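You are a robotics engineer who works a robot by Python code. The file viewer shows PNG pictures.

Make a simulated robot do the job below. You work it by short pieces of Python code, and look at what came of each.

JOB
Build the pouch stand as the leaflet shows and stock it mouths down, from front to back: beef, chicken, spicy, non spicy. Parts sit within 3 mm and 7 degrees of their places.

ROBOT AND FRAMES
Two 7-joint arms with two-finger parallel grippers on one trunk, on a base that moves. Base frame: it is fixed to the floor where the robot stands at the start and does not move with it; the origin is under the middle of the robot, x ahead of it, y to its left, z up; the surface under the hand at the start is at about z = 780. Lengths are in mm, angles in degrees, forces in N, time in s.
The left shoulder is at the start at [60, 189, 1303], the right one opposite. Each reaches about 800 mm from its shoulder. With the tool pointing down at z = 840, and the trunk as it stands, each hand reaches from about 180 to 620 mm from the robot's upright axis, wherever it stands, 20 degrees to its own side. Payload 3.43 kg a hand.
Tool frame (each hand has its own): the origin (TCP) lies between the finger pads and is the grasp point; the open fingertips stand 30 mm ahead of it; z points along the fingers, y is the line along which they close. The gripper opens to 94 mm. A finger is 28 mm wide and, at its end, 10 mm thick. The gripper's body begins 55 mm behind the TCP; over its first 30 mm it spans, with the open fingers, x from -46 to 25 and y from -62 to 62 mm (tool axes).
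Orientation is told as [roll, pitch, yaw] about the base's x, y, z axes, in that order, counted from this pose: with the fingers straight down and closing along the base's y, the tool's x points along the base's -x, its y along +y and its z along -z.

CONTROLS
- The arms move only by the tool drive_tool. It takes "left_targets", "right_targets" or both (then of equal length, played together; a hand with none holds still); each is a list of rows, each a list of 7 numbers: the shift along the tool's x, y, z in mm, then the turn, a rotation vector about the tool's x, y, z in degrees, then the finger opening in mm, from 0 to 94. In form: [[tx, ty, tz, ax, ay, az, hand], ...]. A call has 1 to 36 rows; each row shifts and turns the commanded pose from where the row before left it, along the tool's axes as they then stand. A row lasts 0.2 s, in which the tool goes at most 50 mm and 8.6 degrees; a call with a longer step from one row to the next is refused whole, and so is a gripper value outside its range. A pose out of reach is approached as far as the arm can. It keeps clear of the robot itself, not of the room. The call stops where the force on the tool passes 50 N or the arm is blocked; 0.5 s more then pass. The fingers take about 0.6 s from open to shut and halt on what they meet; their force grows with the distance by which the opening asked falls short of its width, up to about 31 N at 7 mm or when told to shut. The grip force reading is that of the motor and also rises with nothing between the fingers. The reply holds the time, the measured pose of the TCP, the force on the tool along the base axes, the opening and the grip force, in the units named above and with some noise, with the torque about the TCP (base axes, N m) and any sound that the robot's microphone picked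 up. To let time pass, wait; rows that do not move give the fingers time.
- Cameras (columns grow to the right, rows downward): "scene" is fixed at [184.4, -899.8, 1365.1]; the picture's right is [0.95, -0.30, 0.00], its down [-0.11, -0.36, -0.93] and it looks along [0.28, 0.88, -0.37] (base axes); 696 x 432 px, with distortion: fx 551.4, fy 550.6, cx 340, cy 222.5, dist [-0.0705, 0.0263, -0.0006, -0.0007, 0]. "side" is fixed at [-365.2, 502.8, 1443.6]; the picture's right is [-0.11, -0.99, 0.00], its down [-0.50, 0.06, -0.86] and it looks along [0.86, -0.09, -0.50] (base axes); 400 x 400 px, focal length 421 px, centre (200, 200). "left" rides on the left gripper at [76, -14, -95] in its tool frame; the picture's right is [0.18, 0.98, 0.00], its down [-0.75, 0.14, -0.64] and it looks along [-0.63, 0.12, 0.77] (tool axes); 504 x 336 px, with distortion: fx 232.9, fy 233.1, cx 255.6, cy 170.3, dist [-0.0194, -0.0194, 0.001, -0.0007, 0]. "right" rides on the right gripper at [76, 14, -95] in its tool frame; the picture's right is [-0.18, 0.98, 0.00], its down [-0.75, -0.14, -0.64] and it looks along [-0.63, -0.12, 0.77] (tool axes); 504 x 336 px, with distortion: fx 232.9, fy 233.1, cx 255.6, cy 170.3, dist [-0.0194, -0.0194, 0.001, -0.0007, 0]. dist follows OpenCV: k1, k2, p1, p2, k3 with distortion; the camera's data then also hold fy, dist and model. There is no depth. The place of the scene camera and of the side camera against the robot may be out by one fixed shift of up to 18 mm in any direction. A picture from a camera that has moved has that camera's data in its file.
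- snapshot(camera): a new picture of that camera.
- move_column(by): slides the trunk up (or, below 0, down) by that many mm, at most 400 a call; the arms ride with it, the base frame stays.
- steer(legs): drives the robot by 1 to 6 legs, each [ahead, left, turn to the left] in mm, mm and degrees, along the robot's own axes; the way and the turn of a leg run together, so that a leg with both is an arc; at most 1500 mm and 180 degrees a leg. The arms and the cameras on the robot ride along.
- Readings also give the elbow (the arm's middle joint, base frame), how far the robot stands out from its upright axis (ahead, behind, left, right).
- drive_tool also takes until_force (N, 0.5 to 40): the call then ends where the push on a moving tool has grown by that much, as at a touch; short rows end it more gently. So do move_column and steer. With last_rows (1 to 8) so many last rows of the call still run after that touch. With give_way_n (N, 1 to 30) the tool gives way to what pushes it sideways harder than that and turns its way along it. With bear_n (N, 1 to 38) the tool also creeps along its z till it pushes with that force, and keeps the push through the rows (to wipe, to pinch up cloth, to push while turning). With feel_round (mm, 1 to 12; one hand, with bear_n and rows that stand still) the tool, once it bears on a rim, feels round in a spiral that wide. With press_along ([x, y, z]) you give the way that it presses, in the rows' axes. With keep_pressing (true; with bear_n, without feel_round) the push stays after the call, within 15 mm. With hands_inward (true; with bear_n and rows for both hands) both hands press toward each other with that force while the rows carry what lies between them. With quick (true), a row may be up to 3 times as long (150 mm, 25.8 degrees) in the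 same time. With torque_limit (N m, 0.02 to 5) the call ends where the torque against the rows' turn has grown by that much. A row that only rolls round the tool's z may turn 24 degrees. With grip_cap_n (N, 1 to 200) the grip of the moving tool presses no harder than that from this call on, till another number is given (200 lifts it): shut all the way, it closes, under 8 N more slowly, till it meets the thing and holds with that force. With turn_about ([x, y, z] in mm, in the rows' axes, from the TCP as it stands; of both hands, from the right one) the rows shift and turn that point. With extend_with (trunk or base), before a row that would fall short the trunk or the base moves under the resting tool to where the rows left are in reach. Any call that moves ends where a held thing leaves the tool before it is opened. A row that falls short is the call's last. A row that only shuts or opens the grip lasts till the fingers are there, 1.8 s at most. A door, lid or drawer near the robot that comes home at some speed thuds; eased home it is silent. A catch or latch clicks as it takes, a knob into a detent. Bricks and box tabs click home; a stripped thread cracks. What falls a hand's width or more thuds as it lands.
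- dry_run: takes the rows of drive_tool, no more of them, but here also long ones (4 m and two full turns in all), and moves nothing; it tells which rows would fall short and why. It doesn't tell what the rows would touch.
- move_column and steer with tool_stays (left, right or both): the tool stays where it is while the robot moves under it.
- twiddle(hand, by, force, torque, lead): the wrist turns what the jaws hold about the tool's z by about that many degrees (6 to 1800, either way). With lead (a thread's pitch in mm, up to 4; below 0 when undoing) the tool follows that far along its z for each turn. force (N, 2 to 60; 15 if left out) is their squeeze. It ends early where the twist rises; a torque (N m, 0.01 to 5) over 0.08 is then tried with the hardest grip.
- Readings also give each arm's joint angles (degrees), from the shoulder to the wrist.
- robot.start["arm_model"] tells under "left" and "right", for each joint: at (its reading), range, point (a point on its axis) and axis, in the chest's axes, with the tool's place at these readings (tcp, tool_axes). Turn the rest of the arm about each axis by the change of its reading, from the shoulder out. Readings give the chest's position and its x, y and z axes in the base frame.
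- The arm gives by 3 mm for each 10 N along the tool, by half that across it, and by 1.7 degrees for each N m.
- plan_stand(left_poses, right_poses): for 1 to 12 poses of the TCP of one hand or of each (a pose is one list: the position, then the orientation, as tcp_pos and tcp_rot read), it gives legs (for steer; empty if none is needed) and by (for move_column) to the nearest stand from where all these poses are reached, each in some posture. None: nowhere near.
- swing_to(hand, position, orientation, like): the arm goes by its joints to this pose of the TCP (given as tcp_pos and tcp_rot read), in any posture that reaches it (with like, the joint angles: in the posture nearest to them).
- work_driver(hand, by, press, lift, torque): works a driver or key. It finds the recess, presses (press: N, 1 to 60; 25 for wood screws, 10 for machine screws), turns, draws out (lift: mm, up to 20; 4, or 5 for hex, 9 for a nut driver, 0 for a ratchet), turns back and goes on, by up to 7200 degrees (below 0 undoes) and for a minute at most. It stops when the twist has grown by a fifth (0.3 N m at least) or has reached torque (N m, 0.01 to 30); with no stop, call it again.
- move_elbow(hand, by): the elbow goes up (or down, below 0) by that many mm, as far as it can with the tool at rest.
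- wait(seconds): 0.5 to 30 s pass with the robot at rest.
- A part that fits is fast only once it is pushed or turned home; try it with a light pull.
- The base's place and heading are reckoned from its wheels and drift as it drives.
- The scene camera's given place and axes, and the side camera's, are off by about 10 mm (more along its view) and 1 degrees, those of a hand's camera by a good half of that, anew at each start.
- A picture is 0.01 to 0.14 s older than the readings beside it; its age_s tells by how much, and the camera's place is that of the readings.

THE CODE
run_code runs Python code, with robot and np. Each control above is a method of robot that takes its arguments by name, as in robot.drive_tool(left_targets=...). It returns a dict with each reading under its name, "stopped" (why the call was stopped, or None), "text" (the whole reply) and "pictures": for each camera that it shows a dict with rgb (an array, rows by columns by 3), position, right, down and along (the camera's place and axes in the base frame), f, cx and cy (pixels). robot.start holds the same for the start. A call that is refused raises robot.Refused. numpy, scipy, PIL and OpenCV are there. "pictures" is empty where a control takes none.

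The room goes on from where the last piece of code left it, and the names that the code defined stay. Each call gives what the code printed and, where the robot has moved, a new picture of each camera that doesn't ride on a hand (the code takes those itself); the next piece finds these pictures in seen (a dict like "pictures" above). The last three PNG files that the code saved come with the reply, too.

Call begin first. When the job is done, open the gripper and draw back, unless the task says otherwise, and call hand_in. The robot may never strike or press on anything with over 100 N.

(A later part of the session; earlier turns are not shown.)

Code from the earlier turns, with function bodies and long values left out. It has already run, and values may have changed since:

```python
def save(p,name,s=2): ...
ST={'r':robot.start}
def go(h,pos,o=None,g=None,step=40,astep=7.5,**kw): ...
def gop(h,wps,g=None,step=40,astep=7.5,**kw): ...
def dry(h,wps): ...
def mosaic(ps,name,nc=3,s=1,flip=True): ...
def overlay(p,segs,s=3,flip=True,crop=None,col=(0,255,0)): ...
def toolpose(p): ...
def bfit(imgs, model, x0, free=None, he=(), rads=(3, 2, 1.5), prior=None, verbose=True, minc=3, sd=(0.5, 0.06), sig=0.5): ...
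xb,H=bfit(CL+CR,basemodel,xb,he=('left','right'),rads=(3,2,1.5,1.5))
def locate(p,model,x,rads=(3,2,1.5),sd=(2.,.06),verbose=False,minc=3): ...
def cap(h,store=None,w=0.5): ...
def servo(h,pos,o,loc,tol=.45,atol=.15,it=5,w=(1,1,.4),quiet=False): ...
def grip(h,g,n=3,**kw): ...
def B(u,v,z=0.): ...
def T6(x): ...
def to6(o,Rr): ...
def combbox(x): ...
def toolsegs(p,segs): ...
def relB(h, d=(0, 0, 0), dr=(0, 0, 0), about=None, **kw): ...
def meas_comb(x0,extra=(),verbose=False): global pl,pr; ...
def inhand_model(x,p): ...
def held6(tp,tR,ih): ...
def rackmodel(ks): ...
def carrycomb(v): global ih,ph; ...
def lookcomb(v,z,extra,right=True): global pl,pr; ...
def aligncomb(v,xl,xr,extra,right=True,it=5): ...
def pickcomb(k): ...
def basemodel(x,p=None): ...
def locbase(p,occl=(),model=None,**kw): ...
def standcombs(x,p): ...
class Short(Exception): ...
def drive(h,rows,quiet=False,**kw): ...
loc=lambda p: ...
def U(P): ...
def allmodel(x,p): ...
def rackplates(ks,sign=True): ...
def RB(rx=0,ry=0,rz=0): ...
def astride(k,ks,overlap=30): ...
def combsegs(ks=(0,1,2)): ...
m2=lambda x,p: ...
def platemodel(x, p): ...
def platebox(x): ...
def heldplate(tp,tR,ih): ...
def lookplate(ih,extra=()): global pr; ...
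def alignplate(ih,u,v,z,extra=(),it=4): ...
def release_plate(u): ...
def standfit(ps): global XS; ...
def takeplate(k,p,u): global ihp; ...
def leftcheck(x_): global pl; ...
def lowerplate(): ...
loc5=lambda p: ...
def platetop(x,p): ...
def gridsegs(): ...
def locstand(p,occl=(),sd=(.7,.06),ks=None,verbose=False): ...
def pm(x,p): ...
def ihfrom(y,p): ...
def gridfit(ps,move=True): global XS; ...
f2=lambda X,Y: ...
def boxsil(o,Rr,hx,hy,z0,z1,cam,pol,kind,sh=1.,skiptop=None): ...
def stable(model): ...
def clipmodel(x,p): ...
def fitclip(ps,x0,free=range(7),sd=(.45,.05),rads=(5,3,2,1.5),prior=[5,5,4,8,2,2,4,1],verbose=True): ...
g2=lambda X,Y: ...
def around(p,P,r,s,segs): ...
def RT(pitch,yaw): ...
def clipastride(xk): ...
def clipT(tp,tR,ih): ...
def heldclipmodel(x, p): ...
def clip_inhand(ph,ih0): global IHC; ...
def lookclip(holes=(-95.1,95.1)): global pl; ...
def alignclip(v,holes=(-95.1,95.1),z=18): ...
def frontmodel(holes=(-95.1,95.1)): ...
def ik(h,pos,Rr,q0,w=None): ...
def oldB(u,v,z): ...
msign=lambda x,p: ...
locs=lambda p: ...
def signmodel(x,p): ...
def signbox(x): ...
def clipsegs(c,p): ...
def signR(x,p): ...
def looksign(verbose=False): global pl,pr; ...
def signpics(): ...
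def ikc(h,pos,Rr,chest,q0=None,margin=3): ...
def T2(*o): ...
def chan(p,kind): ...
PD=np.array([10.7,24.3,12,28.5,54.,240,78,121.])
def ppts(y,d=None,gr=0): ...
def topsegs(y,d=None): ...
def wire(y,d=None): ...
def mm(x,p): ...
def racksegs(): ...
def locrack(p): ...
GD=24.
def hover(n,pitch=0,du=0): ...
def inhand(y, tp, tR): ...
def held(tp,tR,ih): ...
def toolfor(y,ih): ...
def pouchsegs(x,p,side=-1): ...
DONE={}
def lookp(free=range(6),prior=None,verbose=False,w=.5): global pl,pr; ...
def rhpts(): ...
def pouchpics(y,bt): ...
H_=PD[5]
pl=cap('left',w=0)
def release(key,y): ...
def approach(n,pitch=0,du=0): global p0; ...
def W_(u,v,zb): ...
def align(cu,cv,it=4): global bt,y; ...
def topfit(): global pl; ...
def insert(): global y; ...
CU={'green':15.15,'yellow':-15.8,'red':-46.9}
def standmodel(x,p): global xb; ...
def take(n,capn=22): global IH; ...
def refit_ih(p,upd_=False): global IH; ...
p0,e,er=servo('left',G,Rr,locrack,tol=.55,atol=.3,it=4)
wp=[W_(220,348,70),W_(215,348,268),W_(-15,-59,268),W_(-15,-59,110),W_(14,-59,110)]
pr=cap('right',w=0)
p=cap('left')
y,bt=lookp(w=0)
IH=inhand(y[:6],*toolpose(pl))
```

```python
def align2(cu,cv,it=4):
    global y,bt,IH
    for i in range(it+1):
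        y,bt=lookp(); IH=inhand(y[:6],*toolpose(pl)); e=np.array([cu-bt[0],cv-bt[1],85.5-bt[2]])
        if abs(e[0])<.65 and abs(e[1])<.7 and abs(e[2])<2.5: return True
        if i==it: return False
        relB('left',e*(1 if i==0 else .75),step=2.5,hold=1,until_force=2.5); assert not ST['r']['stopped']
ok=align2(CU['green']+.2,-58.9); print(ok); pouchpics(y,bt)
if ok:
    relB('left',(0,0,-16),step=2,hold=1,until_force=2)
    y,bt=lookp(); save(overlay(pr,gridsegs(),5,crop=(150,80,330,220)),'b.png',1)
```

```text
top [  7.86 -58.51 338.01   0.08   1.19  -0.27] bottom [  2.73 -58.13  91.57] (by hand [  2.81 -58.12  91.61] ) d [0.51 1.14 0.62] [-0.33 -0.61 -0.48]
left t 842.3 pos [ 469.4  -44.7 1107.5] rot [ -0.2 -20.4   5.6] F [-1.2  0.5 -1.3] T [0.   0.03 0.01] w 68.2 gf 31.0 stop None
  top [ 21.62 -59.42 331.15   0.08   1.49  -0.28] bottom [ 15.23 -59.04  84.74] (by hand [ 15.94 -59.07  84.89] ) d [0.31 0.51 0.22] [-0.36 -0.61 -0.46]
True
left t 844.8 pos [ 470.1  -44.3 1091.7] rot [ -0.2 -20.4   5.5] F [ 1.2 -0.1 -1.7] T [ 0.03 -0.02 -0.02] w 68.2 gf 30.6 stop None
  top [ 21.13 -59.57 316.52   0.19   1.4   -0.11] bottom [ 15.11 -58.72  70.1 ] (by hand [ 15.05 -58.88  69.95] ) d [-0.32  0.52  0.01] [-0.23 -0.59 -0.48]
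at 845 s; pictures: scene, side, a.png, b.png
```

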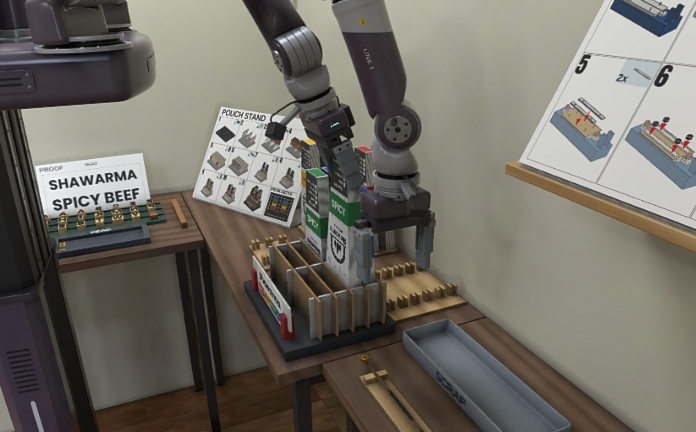

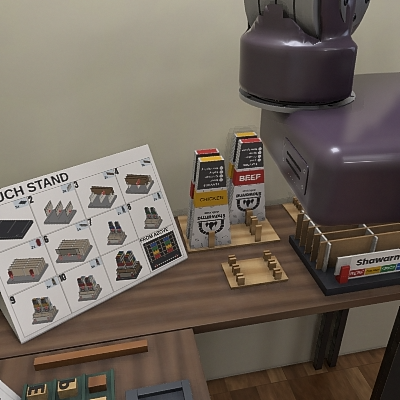

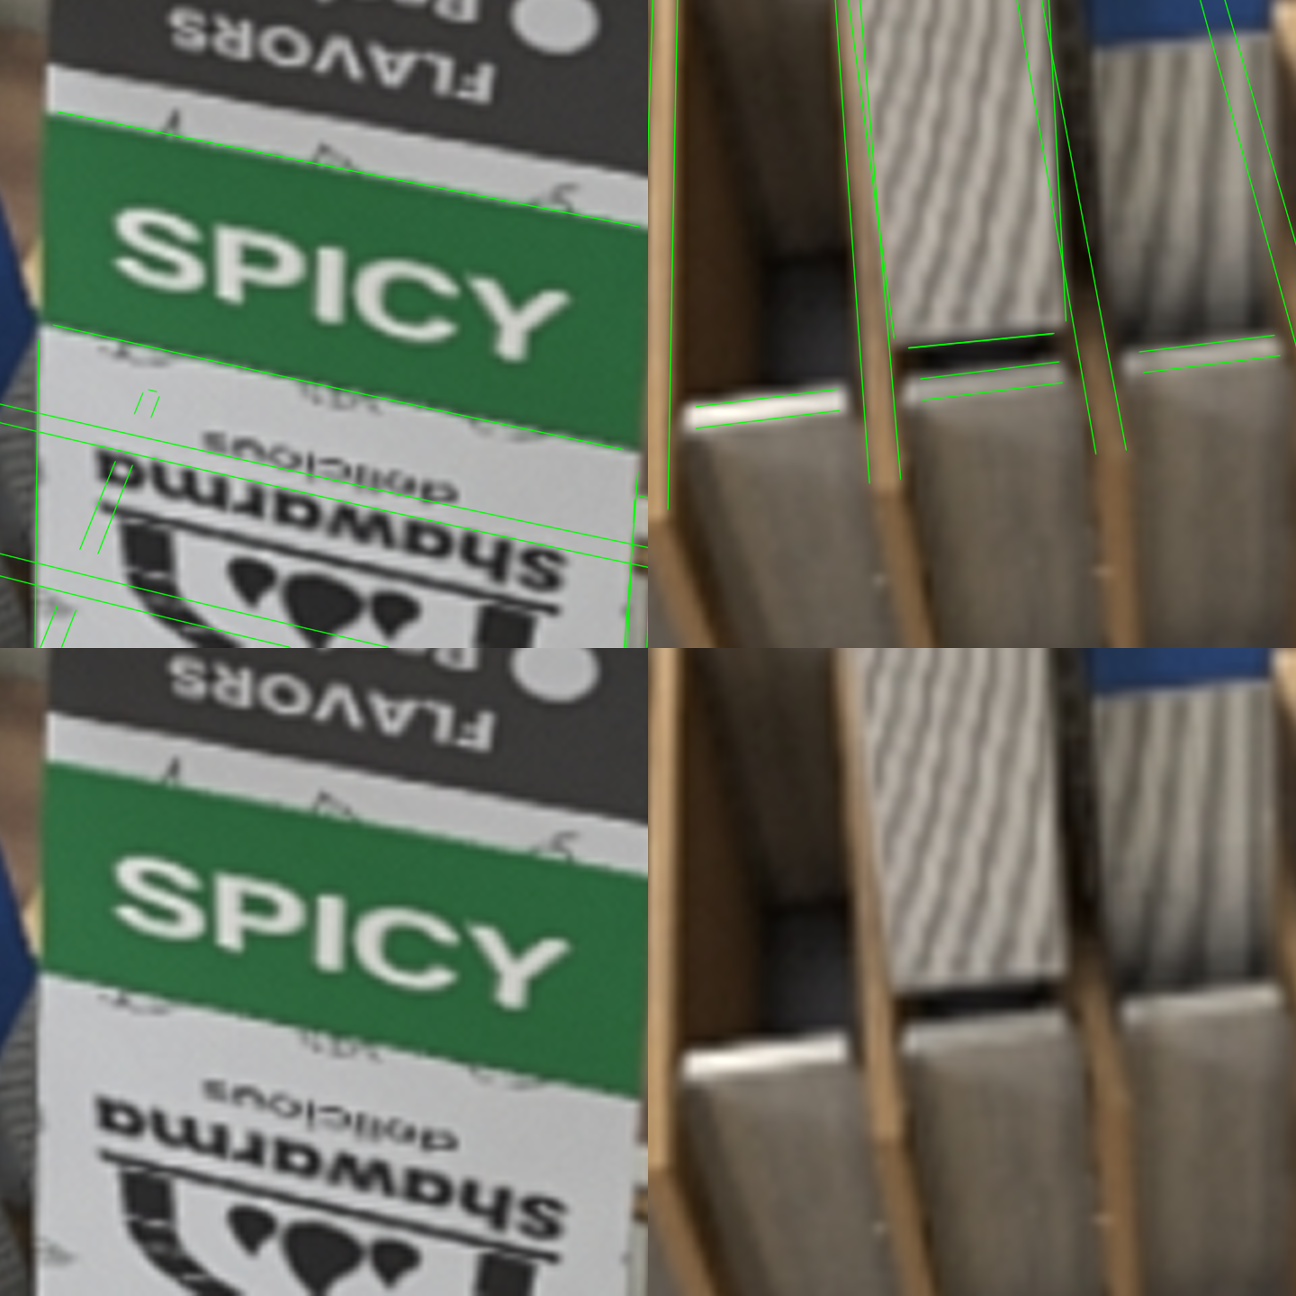

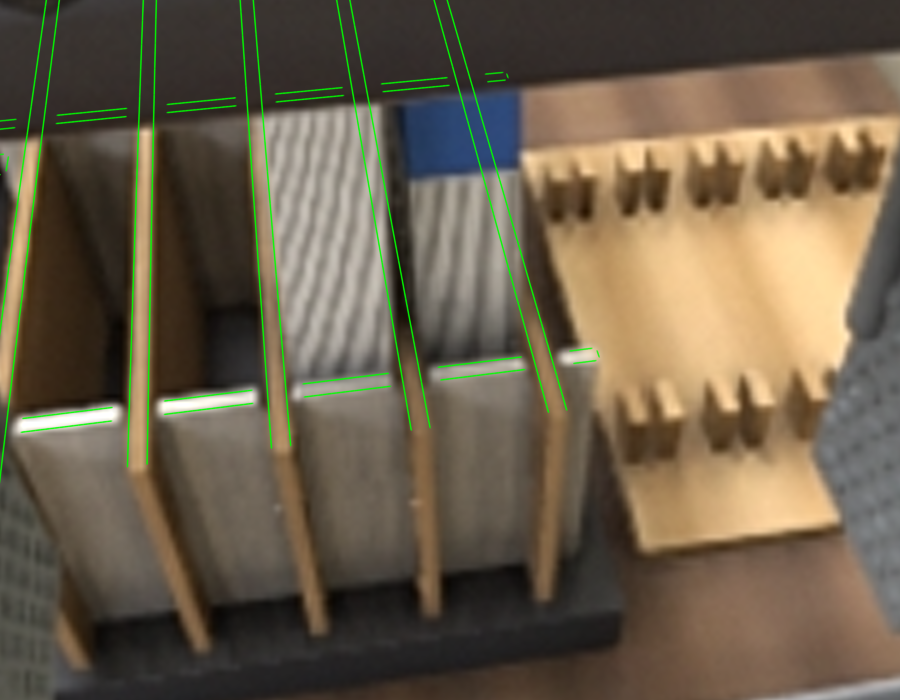

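```python
relB('left',(-6.3,0.4,-10),step=1.5,hold=1,until_force=2.5); assert not ST['r']['stopped']
y,bt=lookp(); IH=inhand(y[:6],*toolpose(pl))
assert abs(y[0]-15)<1.8
relB('left',(0,0,-(y[2]-H_-6)),step=4,hold=1,until_force=2.5); assert not ST['r']['stopped']
y=topfit()
relB('left',(0,0,-11),step=1.2,hold=2,until_force=2.5)
y=topfit(); y=refit_ih(pl); print(y[:6])
save(overlay(pl,wire(y[:6])+gridsegs(),2),'a.png',1)
```

```text
left t 847.4 pos [ 462.6  -45.7 1083.1] rot [ -0.2 -20.4   5.6] F [ 0.2 -0.3 -2. ] T [-0.02 -0.03  0.02] w 68.2 gf 31.1 stop None
  top [ 13.27 -59.96 305.85   0.04  -0.01   0.01] bottom [ 13.31 -59.78  59.35] (by hand [  8.28 -59.66  59.47] ) d [ 0.2   0.16 -0.33] [-0.24 -0.63 -0.5 ]
left t 851.2 pos [ 462.9  -46.4 1029.1] rot [ -0.2 -20.4   5.6] F [ 0.4 -0.6 -2.2] T [-0.01 -0.01 -0.01] w 68.2 gf 31.2 stop None
  top [ 14.68 -60.5  252.6    0.06   0.1    0.04] [ 0.99  0.43 -0.32] F [-0.12, -0.31, -2.18]
left t 853.8 pos [ 463.4  -45.7 1021.6] rot [ -0.1 -20.3   5.5] F [ 0.2 -0.4 -2.5] T [0.01 0.   0.02] w 68.2 gf 31.1 stop stopped in row 8 (left hand): the force on the tool changed by as much as was asked; the commanded pose now lies on the row's line, as far along as the tool got
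  top [ 14.27 -59.76 246.52   0.08   0.05  -0.  ] [0.48 0.24 0.46] F [0.05, -0.36, -1.83]
  shift in hand [-0.65 -0.56  0.43  0.18 -0.03  0.02]
[ 13.62 -60.32 246.95   0.26   0.02   0.02]
at 854 s; pictures: scene, side, a.png
```

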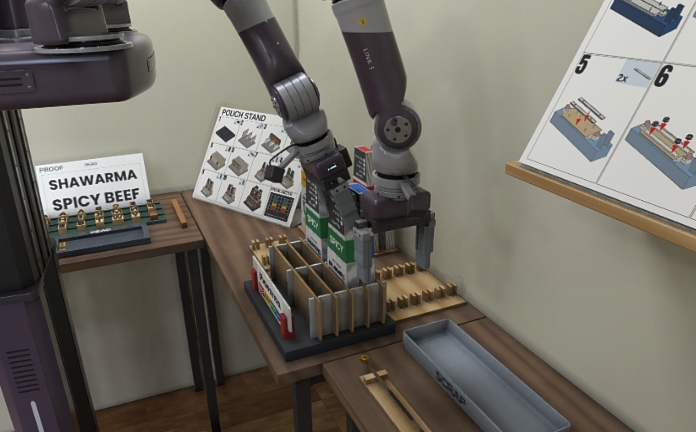

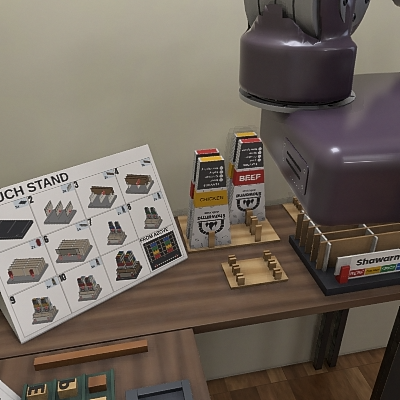

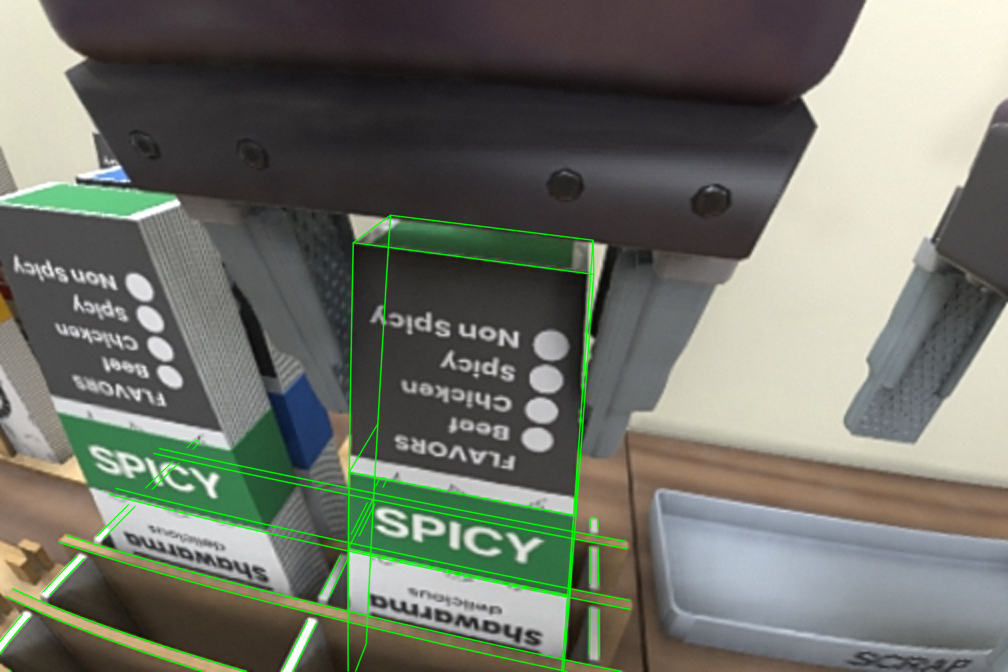

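```python
p=release('greenR',y)
def measure(views,keys=None,name='a.png'):
    global PM
    PM=[]; keys=list(DONE) if keys is None else keys
    for (u,v,z,yw) in views:
        go('left',B(u,v,z),RT(0,yw)); p=cap('left',PM)
        locstand(p,[ppts(z_,gr=1.5) for z_ in DONE.values()]+[rhpts()])
    def mm(x,p): return sum([topsegs(np.r_[x[3*k:3*k+2],x[-1],0,0,x[3*k+2]]) for k in range(len(keys))],[])
    x0=np.r_[np.array([DONE[k][[0,1,5]] for k in keys]).ravel(),H_]
    x=bfit(PM,mm,x0,rads=(4,3,2),prior=[3,3,2]*len(keys)+[1],minc=8,sd=(.01,.001))
    for i,k in enumerate(keys): DONE[k]=np.r_[x[3*i:3*i+2],x[-1],0,0,x[3*i+2]]; print(k,DONE[k])
    print([p['d'][:3] for p in PM])
    mosaic([overlay(p,gridsegs()+mm(x,p),2) for p in PM],name,2,.8)
measure([(-10,-50,305,0),(-10,50,305,0)])
```

```text
left t 855.9 pos [ 463.3  -45.7 1021.5] rot [ -0.4 -20.6   5.7] F [ 0.5 -0.2  0.5] T [-0.04  0.   -0.01] w 93.8 gf 0.1 stop None
left t 857.7 pos [ 462.5  -46.2 1097.8] rot [ -0.4 -20.6   5.7] F [-0.7  0.4  0.5] T [ 0.01  0.02 -0.03] w 93.8 gf 0.1 stop None
placed greenR [ 12.64 -59.14 246.27   0.26   0.02   0.07] [ 0.1   0.21 -0.06]
left t 859.3 pos [ 444.4  -36.9 1105.5] rot [0.2 0.1 5.5] F [-0.4 -0.4  0.5] T [ 0.01  0.01 -0.01] w 93.8 gf 0.1 stop None
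left t 860.9 pos [ 433.3   59.9 1104.4] rot [ 0.  -0.1  6. ] F [-0.4  0.1  0.1] T [ 0.01 -0.03 -0.01] w 93.8 gf 0.1 stop None
 n [84, 113] mad [0.13 0.15]
 x [ 46.24  58.02   0.19  45.51 -59.36  -0.08  14.21  58.47  -0.33  12.57 -59.27  -0.46 246.42]
 sd [0.19 0.19 0.49 0.18 0.13 0.41 0.14 0.17 0.36 0.13 0.13 0.29 0.18]
blueL [ 46.24  58.02 246.42   0.     0.     0.19]
blueR [ 45.51 -59.36 246.42   0.     0.    -0.08]
greenL [ 14.21  58.47 246.42   0.     0.    -0.33]
greenR [ 12.57 -59.27 246.42   0.     0.    -0.46]
[array([ 0.93, -0.43, -0.96]), array([-0.98, -0.1 ,  0.73])]
at 861 s; pictures: scene, side, a.png
```

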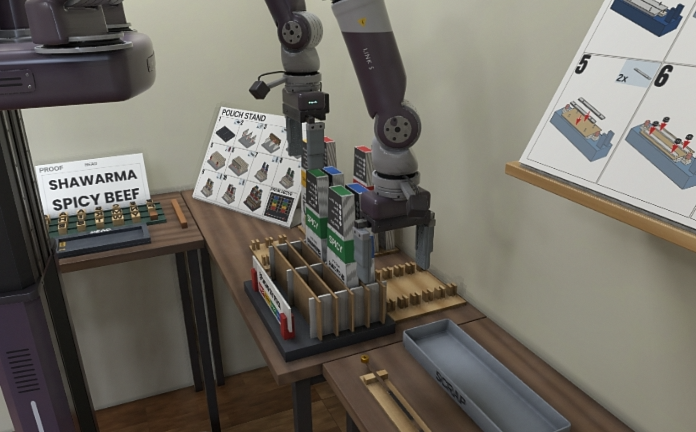

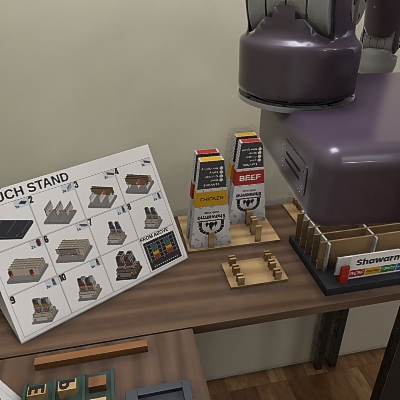

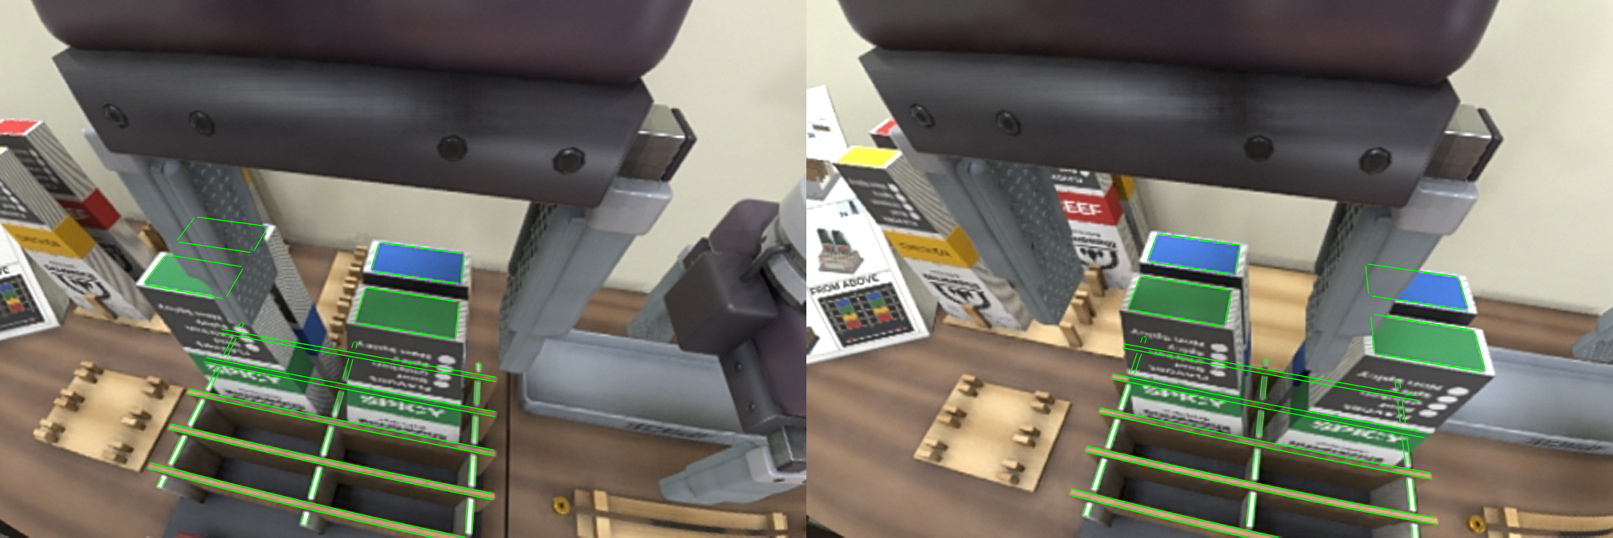

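```python
def locdone(p):
    r=locate(p,lambda x,p:sum([topsegs(z) for z in DONE.values()],[]),xb,rads=(5,3,2),sd=(1.5,.06),minc=8); print('   d',p['d'][:3]); return r
def regrip(key):
    global IH,p0
    z=DONE[key]; G=B(z[0],z[1],z[2]-GD); Rr=RT(0,z[5])
    go('left',G+[0,0,70],Rr,g=94); go('left',G,Rr,step=5,until_force=3); assert not ST['r']['stopped']
    p0,e,er=servo('left',G,Rr,locdone,tol=.55,atol=.3,it=4)
    drive('left',[[0,0,0,0,0,0,g] for g in (86,80,76)]); grip('left',0,3,grip_cap_n=22)
    IH=inhand(z,*toolpose(p0)); del DONE[key]
    relB('left',(0,0,5),step=1.5,hold=1,until_force=6)
def sidefit(y,p):
    # u of the pouch's side face just above the plates, from the right camera
    yy=bfit([p],lambda x,p:pouchsegs(x,p)[2:],np.r_[y[:6],PD[2:]],free=[0],sd=(.01,.001),rads=(3,2,1.5),minc=6,verbose=False); return yy[0]
def sidesegs(x,p,side=-1):
    o,Rr=T6(x[:6]); d=PD; W=lambda z:d[3]+(d[4]-d[3])*z/d[5]; f=lambda a,z:o+Rr@np.array([a*d[2],side*W(z),-z]); zb=x[2]-88
    return [(f(-1,zb),f(-1,d[7]+3),Rr[:,0],1,'b'),(f(1,zb),f(1,d[7]+3),-Rr[:,0],1,'b')]
def lookside(y):
    global pr
    pr=cap('right',w=0); locstand(pr,[ppts(y,gr=1.)[:0]+[q for q in ppts(y,gr=1.) if U(q)[2]>70]]+[[q for q in ppts(z,gr=1.5) if U(q)[2]>70] for z in DONE.values()])
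    yy=bfit([pr],sidesegs,np.r_[y[:2],y[2],0,0,0],free=[0],sd=(.01,.001),rads=(3,2,1.5),minc=6,verbose=False); print('  side u',yy[0],pr['d'][:3])
    return yy,around(pr,B(y[0],y[1]-45,95),45,8,sidesegs(yy,pr)+gridsegs())
yy,a=lookside(DONE['greenR'])
regrip('greenR')
y=topfit(); yy,b=lookside(y); save(np.hstack([a,b]),'a.png',1)
```

```text
side u 13.113230421880745 [-0.16 -0.36 -0.34]
left t 862.5 pos [ 467.2  -45.7 1094. ] rot [0.1 0.5 5.6] F [ 0.1 -0.5  0.6] T [-0.03 -0.02 -0.02] w 93.8 gf 0.1 stop None
left t 865.8 pos [ 467.5  -45.3 1022.9] rot [-0.1 -0.2  5.6] F [ 0.6 -0.1 -0.9] T [0.   0.   0.02] w 93.8 gf 0.1 stop None
   d [ 0.4  -0.14  0.75]
  err [-0.94  0.07 -0.8 ] [ 0.15  0.29 -0.16]
   d [0.69 0.07 0.51]
  err [-0.62 -0.09  0.28] [0.1  0.21 0.34]
   d [ 0.21  0.26 -0.05]
  err [ 0.48 -0.08 -0.35] [0.12 0.2  0.34]
   d [ 1.02  0.52 -0.21]
  err [0.3  0.59 0.32] [-0.11 -0.33 -0.16]
   d [-0.1   0.14  0.22]
  err [ 0.1  -0.18  0.1 ] [ 0.01  0.05 -0.11]
left t 871.6 pos [ 467.6  -45.1 1023.3] rot [-0.2  0.2  5.7] F [ 1.  -0.5  0.2] T [ 0.04  0.   -0.01] w 75.9 gf 0.2 stop None
left t 872.5 pos [ 467.5  -44.8 1023.3] rot [-0.3  0.   5.5] F [-0.4  0.   0.8] T [-0.04 -0.08  0.  ] w 68.2 gf 18.4 stop None
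left t 873.7 pos [ 468.3  -45.1 1028.4] rot [-0.4  0.   5.6] F [-1.  -1.2 -1.6] T [-0.02 -0.01  0.  ] w 68.1 gf 18.5 stop None
  top [ 13.51 -59.08 250.73  -0.31   0.04  -0.46] [ 0.39  0.04 -0.97] F [-0.3, -0.05, -2.51]
  side u 13.848593658057245 [-0.04 -0.56 -0.44]
at 874 s; pictures: scene, side, a.png
```

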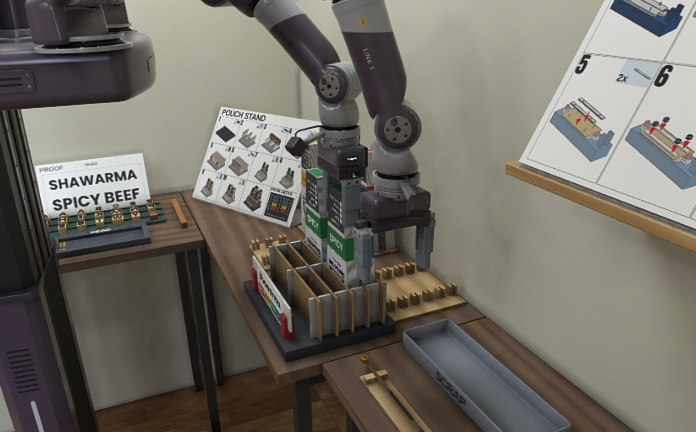

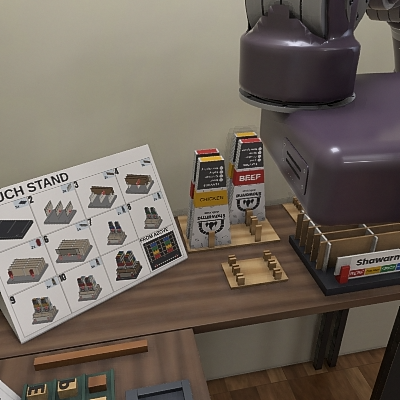

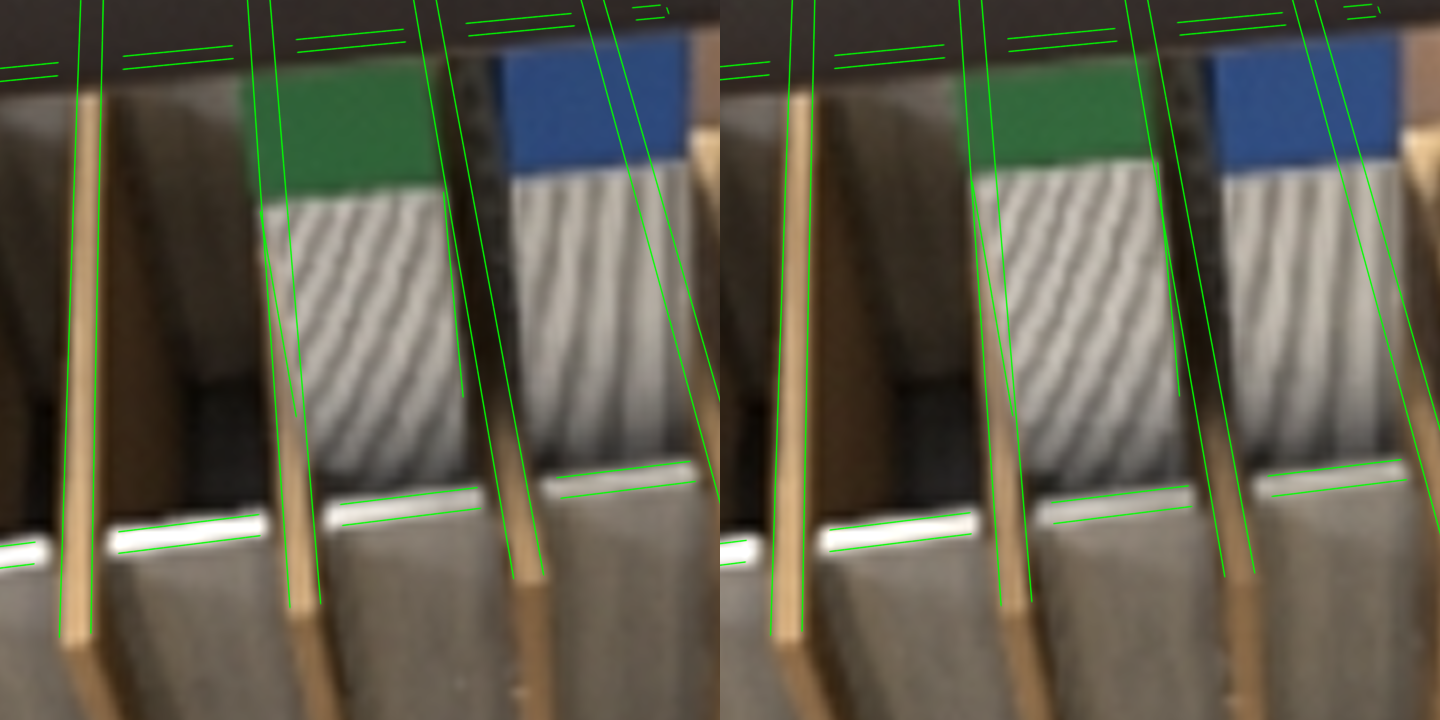

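```python
def centre(cu,cv,it=4):
    global y,yy,b
    for i in range(it+1):
        y=topfit(); yy,b=lookside(y); ub=yy[0]+(yy[0]-y[0])*.3; vb=y[1]+H_*np.radians(y[3])*.6
        e=np.array([cu-ub,cv-vb,0]); print('  e',e)
        if np.abs(e).max()<.5 or i==it: return
        relB('left',e*(1 if i==0 else .7),step=1,hold=1)
centre(15.4,-59)
relB('left',(0,0,-9),step=1.,hold=2,until_force=2.5)
y=topfit(); assert abs(y[2]-H_)<1.6
p=release('greenR',y); yy,a=lookside(DONE['greenR']); save(np.hstack([b,a]),'a.png',1)
```

```text
top [ 13.54 -59.07 250.68  -0.31   0.04  -0.45] [ 0.37  0.06 -0.98] F [0.28, 0.01, -1.95]
  side u 13.83271372830057 [-0.03 -0.6  -0.41]
  e [1.48 0.86 0.  ]
left t 875.4 pos [ 468.3  -44.6 1027.6] rot [-0.4  0.   5.6] F [ 0.9  0.  -2.1] T [ 0.01 -0.01  0.02] w 68.1 gf 18.8 stop None
  top [ 14.67 -58.31 250.67  -0.3    0.05  -0.44] [0.52 0.57 0.38] F [0.05, -0.08, -2.6]
  side u 14.99977224510858 [-0.08 -0.51 -0.52]
  e [0.3 0.1 0. ]
left t 877.9 pos [ 468.4  -44.7 1022.9] rot [-0.4  0.   5.6] F [-0.1 -0.4  1.4] T [-0.01 -0.05  0.04] w 68.1 gf 18.8 stop stopped in row 7 (left hand): the force on the tool changed by as much as was asked; the commanded pose now lies on the row's line, as far along as the tool got
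  top [ 14.26 -58.84 246.08  -0.31  -0.02  -0.44] [ 0.09  0.8  -0.16] F [0.15, -0.47, 0.29]
left t 880.5 pos [ 468.6  -44.6 1023. ] rot [0.  0.  5.6] F [ 0.   0.3 -0.2] T [ 0.01 -0.01  0.01] w 93.8 gf 0.0 stop None
left t 882.3 pos [ 467.2  -45.  1097.6] rot [-0.1 -0.1  5.6] F [ 0.6 -0.4 -0.4] T [0.01 0.01 0.  ] w 93.8 gf 0.2 stop None
placed greenR [ 14.16 -58.81 246.02  -0.31  -0.02  -0.37] [ 0.75 -0.17 -0.01]
  side u 14.76492607851231 [ 0.04 -0.63 -0.47]
at 883 s; pictures: scene, side, a.png
```

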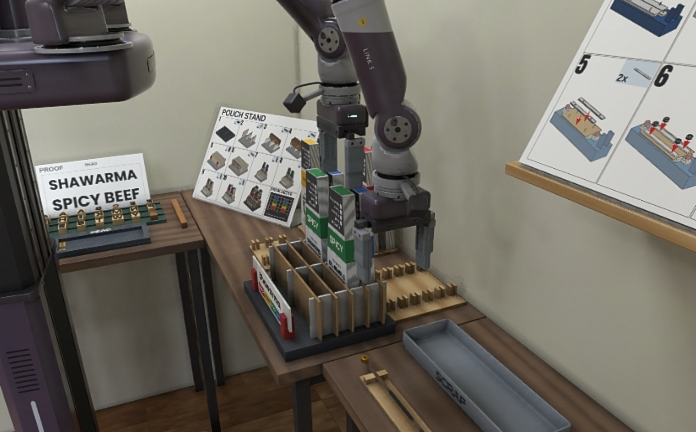

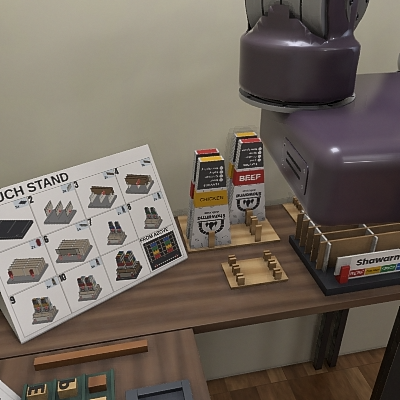

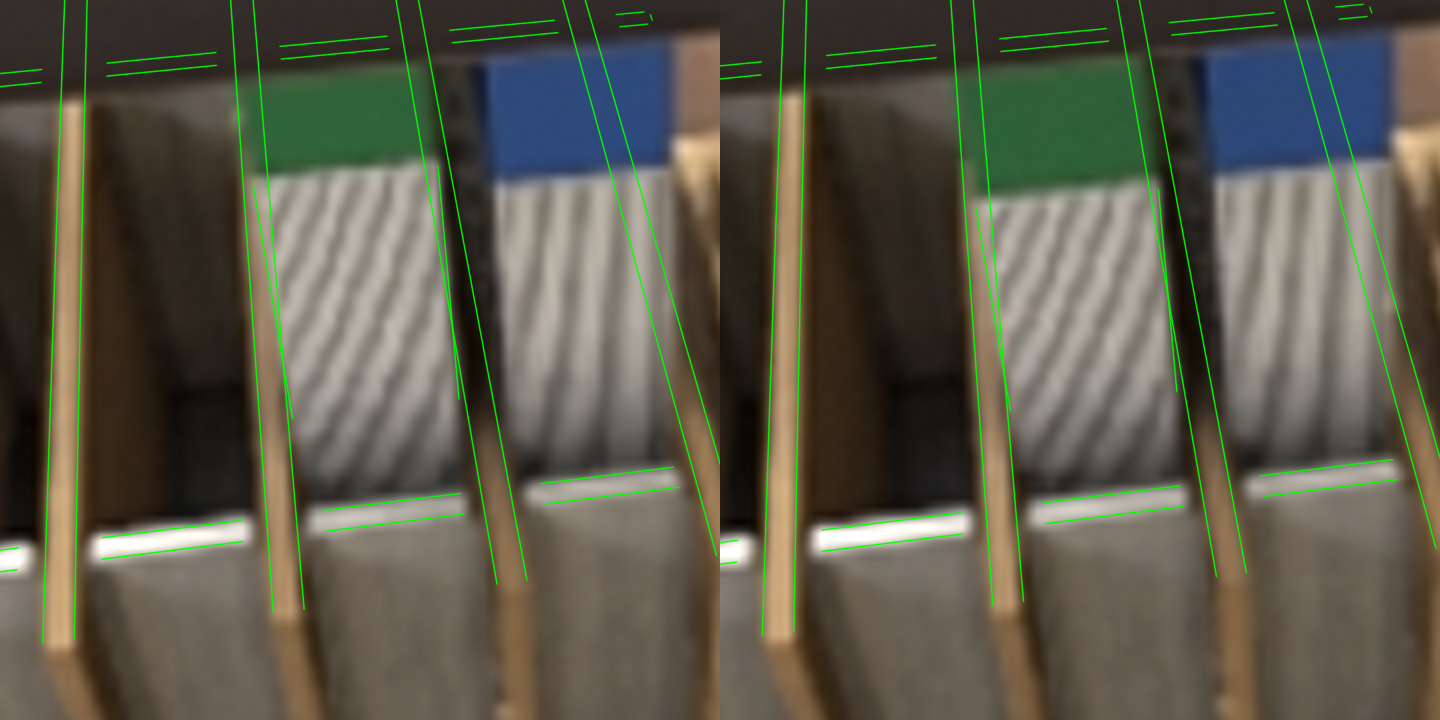

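```python
go('right',B(-6,-178,235),RB(0,0,90))
approach('L0')
p=take('L0'); refit_ih(p)
wp=[W_(108,349,110),W_(-46,330,110),W_(-46,58.5,110),W_(-16.5,58.5,110)]
_=dry('left',wp)
gop('left',wp,step=20)
CU['yellow']=-15.9
ok=align(CU['yellow'],58.5); print(ok); pouchpics(y,bt)
save(overlay(pl,gridsegs()+wire(y[:6]),2),'b.png',1)
```

```text
right t 883.7 pos [ 457.8 -164.6 1035.1] rot [-0.2  0.  95.8] F [-0.5 -0.1  0. ] T [ 0.04 -0.01 -0.01] w 93.9 gf 0.1 stop None
left t 887.3 pos [ 529.3  370.1 1074.7] rot [-0.1  0.   5.5] F [-0.7  0.3 -0.1] T [-0.01  0.    0.05] w 93.8 gf 0.1 stop None
   d [-1.91  0.16  0.13]
  err [-2.6  -0.22 -0.29] [0.1  0.04 0.09]
   d [-0.89  0.42 -0.37]
  err [ 0.18 -0.02  0.75] [0.07 0.05 0.06]
left t 892.0 pos [ 524.7  371.3 1007.5] rot [ 0.3 -0.2  5.6] F [ 0.7  0.2 -1. ] T [0.03 0.03 0.  ] w 93.8 gf 0.1 stop None
   d [-0.3  -0.28  0.15]
  err [ 0.08 -0.44  0.35] [-0.37  0.1   0.09]
   d [ 0.01 -0.01  0.2 ]
  err [-0.21 -0.65  0.21] [ 0.1  -0.14  0.09]
   d [-1.12  0.1  -1.22]
  err [-0.08  0.29  0.07] [ 0.13 -0.18  0.08]
[4.6, 63.6, 24.6, 70.7, 0.2, 21.1, 1.2]
left t 895.4 pos [ 525.5  370.5 1011.6] rot [-0.1  0.3  5.6] F [-0.2 -0.5 -0.1] T [0.   0.   0.02] w 76.1 gf 0.0 stop None
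left t 897.4 pos [ 523.8  370.1 1009.5] rot [-0.3 -0.3  5.6] F [0.4 0.6 0.5] T [-0.05 -0.12  0.03] w 68.1 gf 18.3 stop None
left t 900.2 pos [ 522.5  370.3 1070.6] rot [-0.1  0.1  5.5] F [-0.3  0.  -2.3] T [0.   0.01 0.03] w 68.1 gf 18.3 stop None
[0.14, -0.03, -2.15]
  shift in hand [-0.36 -1.03 -0.1   0.19 -0.23  0.13]
every row is in reach
left t 907.5 pos [ 427.2   67.2 1130.4] rot [0.  0.1 6. ] F [ 0.1 -0.5 -2.1] T [-0.02  0.01  0.  ] w 68.1 gf 18.3 stop None
  top [-14.54  56.74 354.44   0.35  -0.26   0.32] bottom [-13.42  58.28 107.95] (by hand [-13.85  58.26 108.09] ) d [0.58 0.15 0.49] [-0.23 -0.   -0.05]
left t 910.0 pos [ 426.3   68.1 1109.9] rot [0.  0.1 6. ] F [-0.8  1.  -1.8] T [-0.03 -0.04 -0.01] w 68.1 gf 18.5 stop None
  top [-16.98  57.31 333.59   0.3   -0.28   0.33] bottom [-15.78  58.59  87.1 ] (by hand [-16.26  58.78  87.26] ) d [-0.22  0.23  0.1 ] [-0.19  0.05 -0.11]
True
at 911 s; pictures: scene, side, a.png, b.png
```

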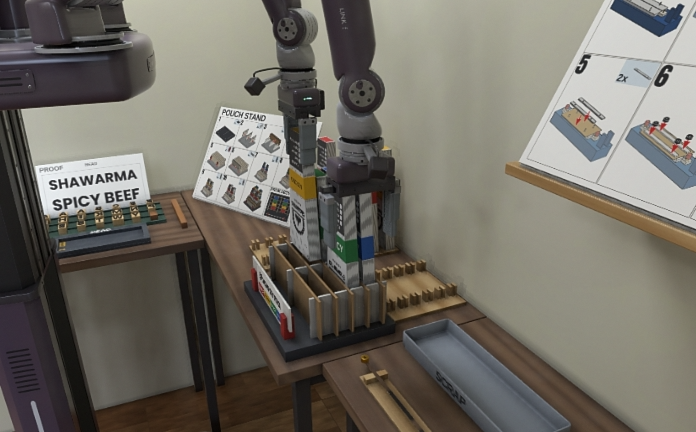

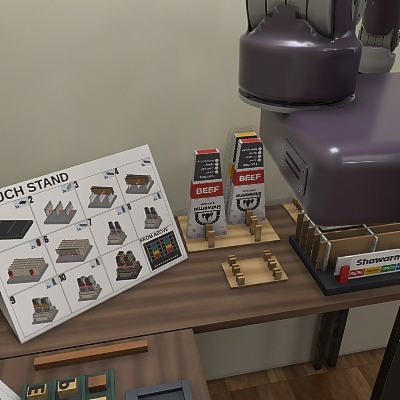

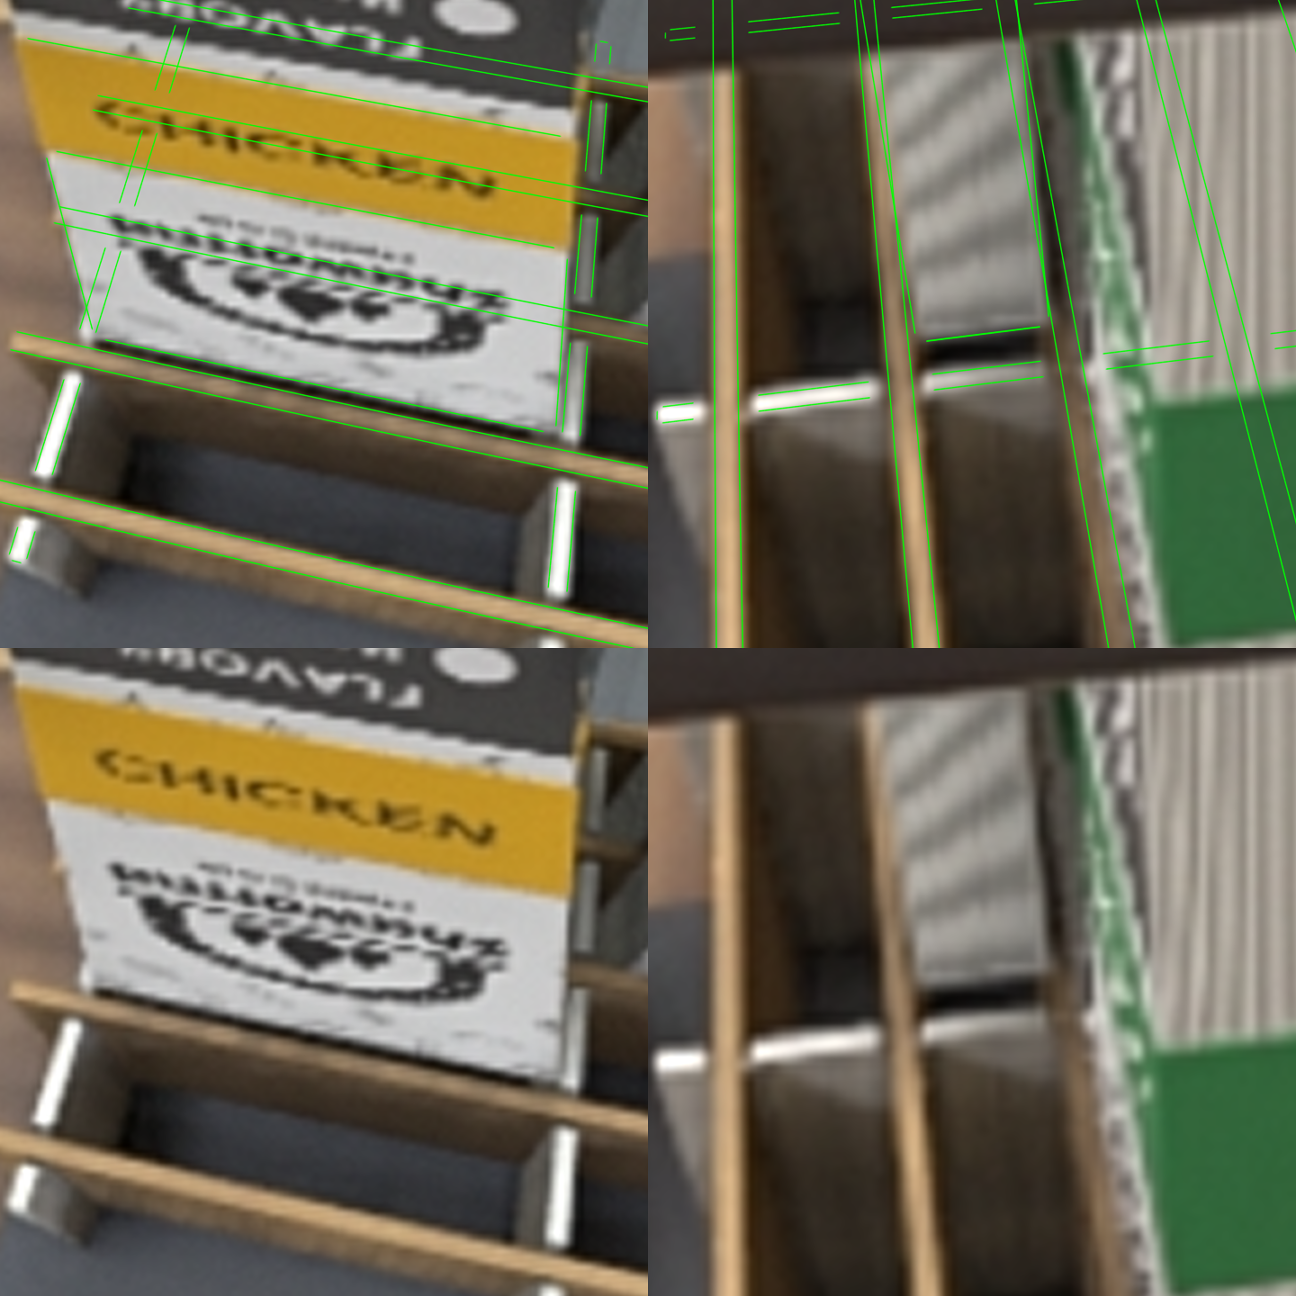

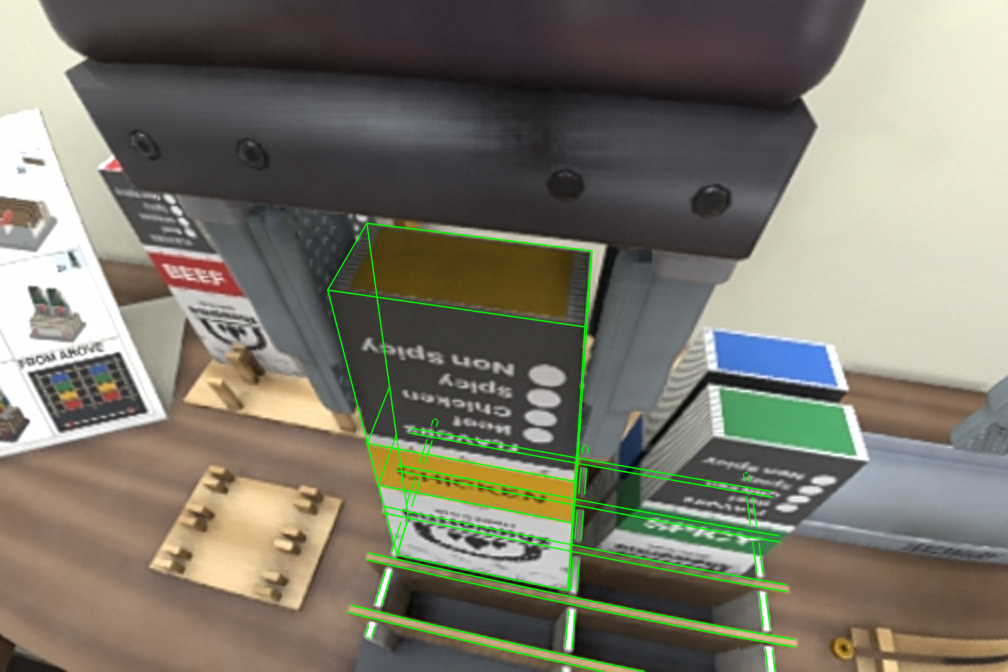

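```python
ok=insert(); print(ok); assert ok
p=release('yellowL',y); save(overlay(p,wire(DONE['yellowL'])+gridsegs(),2),'a.png',1)
go('right',B(-6,-228,190),RB(0,0,90))
G,Rr=hover('R3',-17,0)
wp=[(B(120,190,310),RT(0,0)),(B(215,222,285),Rr)]
_=dry('left',wp+[(G+[0,0,66],Rr),(G,Rr),(G+[0,0,282],Rr),(B(-46,-59,490),Rr),(B(-46,-59,332),Rr),(B(-16,-59,222),Rr)])
gop('left',wp,g=94)
go('left',G+[0,0,66],Rr,step=4,until_force=2.5)
p=cap('left'); locrack(p); print(U(toolpose(p)[0]),U(G),ST['r']['left_joint angles'])
save(overlay(p,racksegs(),2),'b.png',1)
```

```text
left t 912.5 pos [ 425.6   68.6 1094.3] rot [0.  0.1 6. ] F [-0.1 -0.4 -2.4] T [0.03 0.   0.  ] w 68.1 gf 18.6 stop None
left t 915.5 pos [ 425.6   67.3 1031.9] rot [0.  0.1 6. ] F [-0.1  0.7 -1.6] T [-0.01  0.06 -0.02] w 68.1 gf 18.1 stop None
left t 917.8 pos [ 424.5   68.5 1024.2] rot [0.  0.1 6. ] F [ 0.  -0.5 -2. ] T [-0.02 -0.02  0.03] w 68.1 gf 18.8 stop stopped in row 9 (left hand): the force on the tool changed by as much as was asked; the commanded pose now lies on the row's line, as far along as the tool got
  top [-17.38  58.3  247.19   0.08  -0.11   0.2 ] [ 0.78 -0.13  0.39] F [-0.32, -0.15, -2.3]
True
left t 920.5 pos [ 424.    68.4 1024. ] rot [-0.2  0.3  5.9] F [ 0.1 -0.6  0.9] T [ 0.04 -0.01 -0.04] w 93.7 gf 0.0 stop None
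left t 922.2 pos [ 424.    69.4 1098.1] rot [-0.3  0.2  5.9] F [-0.1  0.2  0.3] T [0.   0.02 0.  ] w 93.7 gf 0.0 stop None
placed yellowL [-17.76  57.24 246.98   0.08  -0.11   0.31] [ 0.35 -0.25  0.19]
right t 923.6 pos [ 465.  -212.8  991.8] rot [-0.2  0.1 95.9] F [-0.3  0.1  0.7] T [0.02 0.02 0.02] w 93.9 gf 0.1 stop None
every row is in reach
left t 925.9 pos [ 641.8  253.2 1084.3] rot [ -0.4 -17.    5.7] F [0.2 1.3 0.1] T [0.03 0.   0.02] w 93.7 gf 0.0 stop None
left t 927.6 pos [ 667.1  257.3 1075.4] rot [  0.1 -17.2   5.6] F [0.6 0.4 0.2] T [0.01 0.01 0.01] w 93.7 gf 0.1 stop None
   d [-1.26  1.23 -0.04]
[241.54 222.66 275.23] [243.15 222.36 208.04] [-9.3, 69.7, 15.2, 52.6, -10.4, 26.2, 23.9]
at 928 s; pictures: scene, side, a.png, b.png
```

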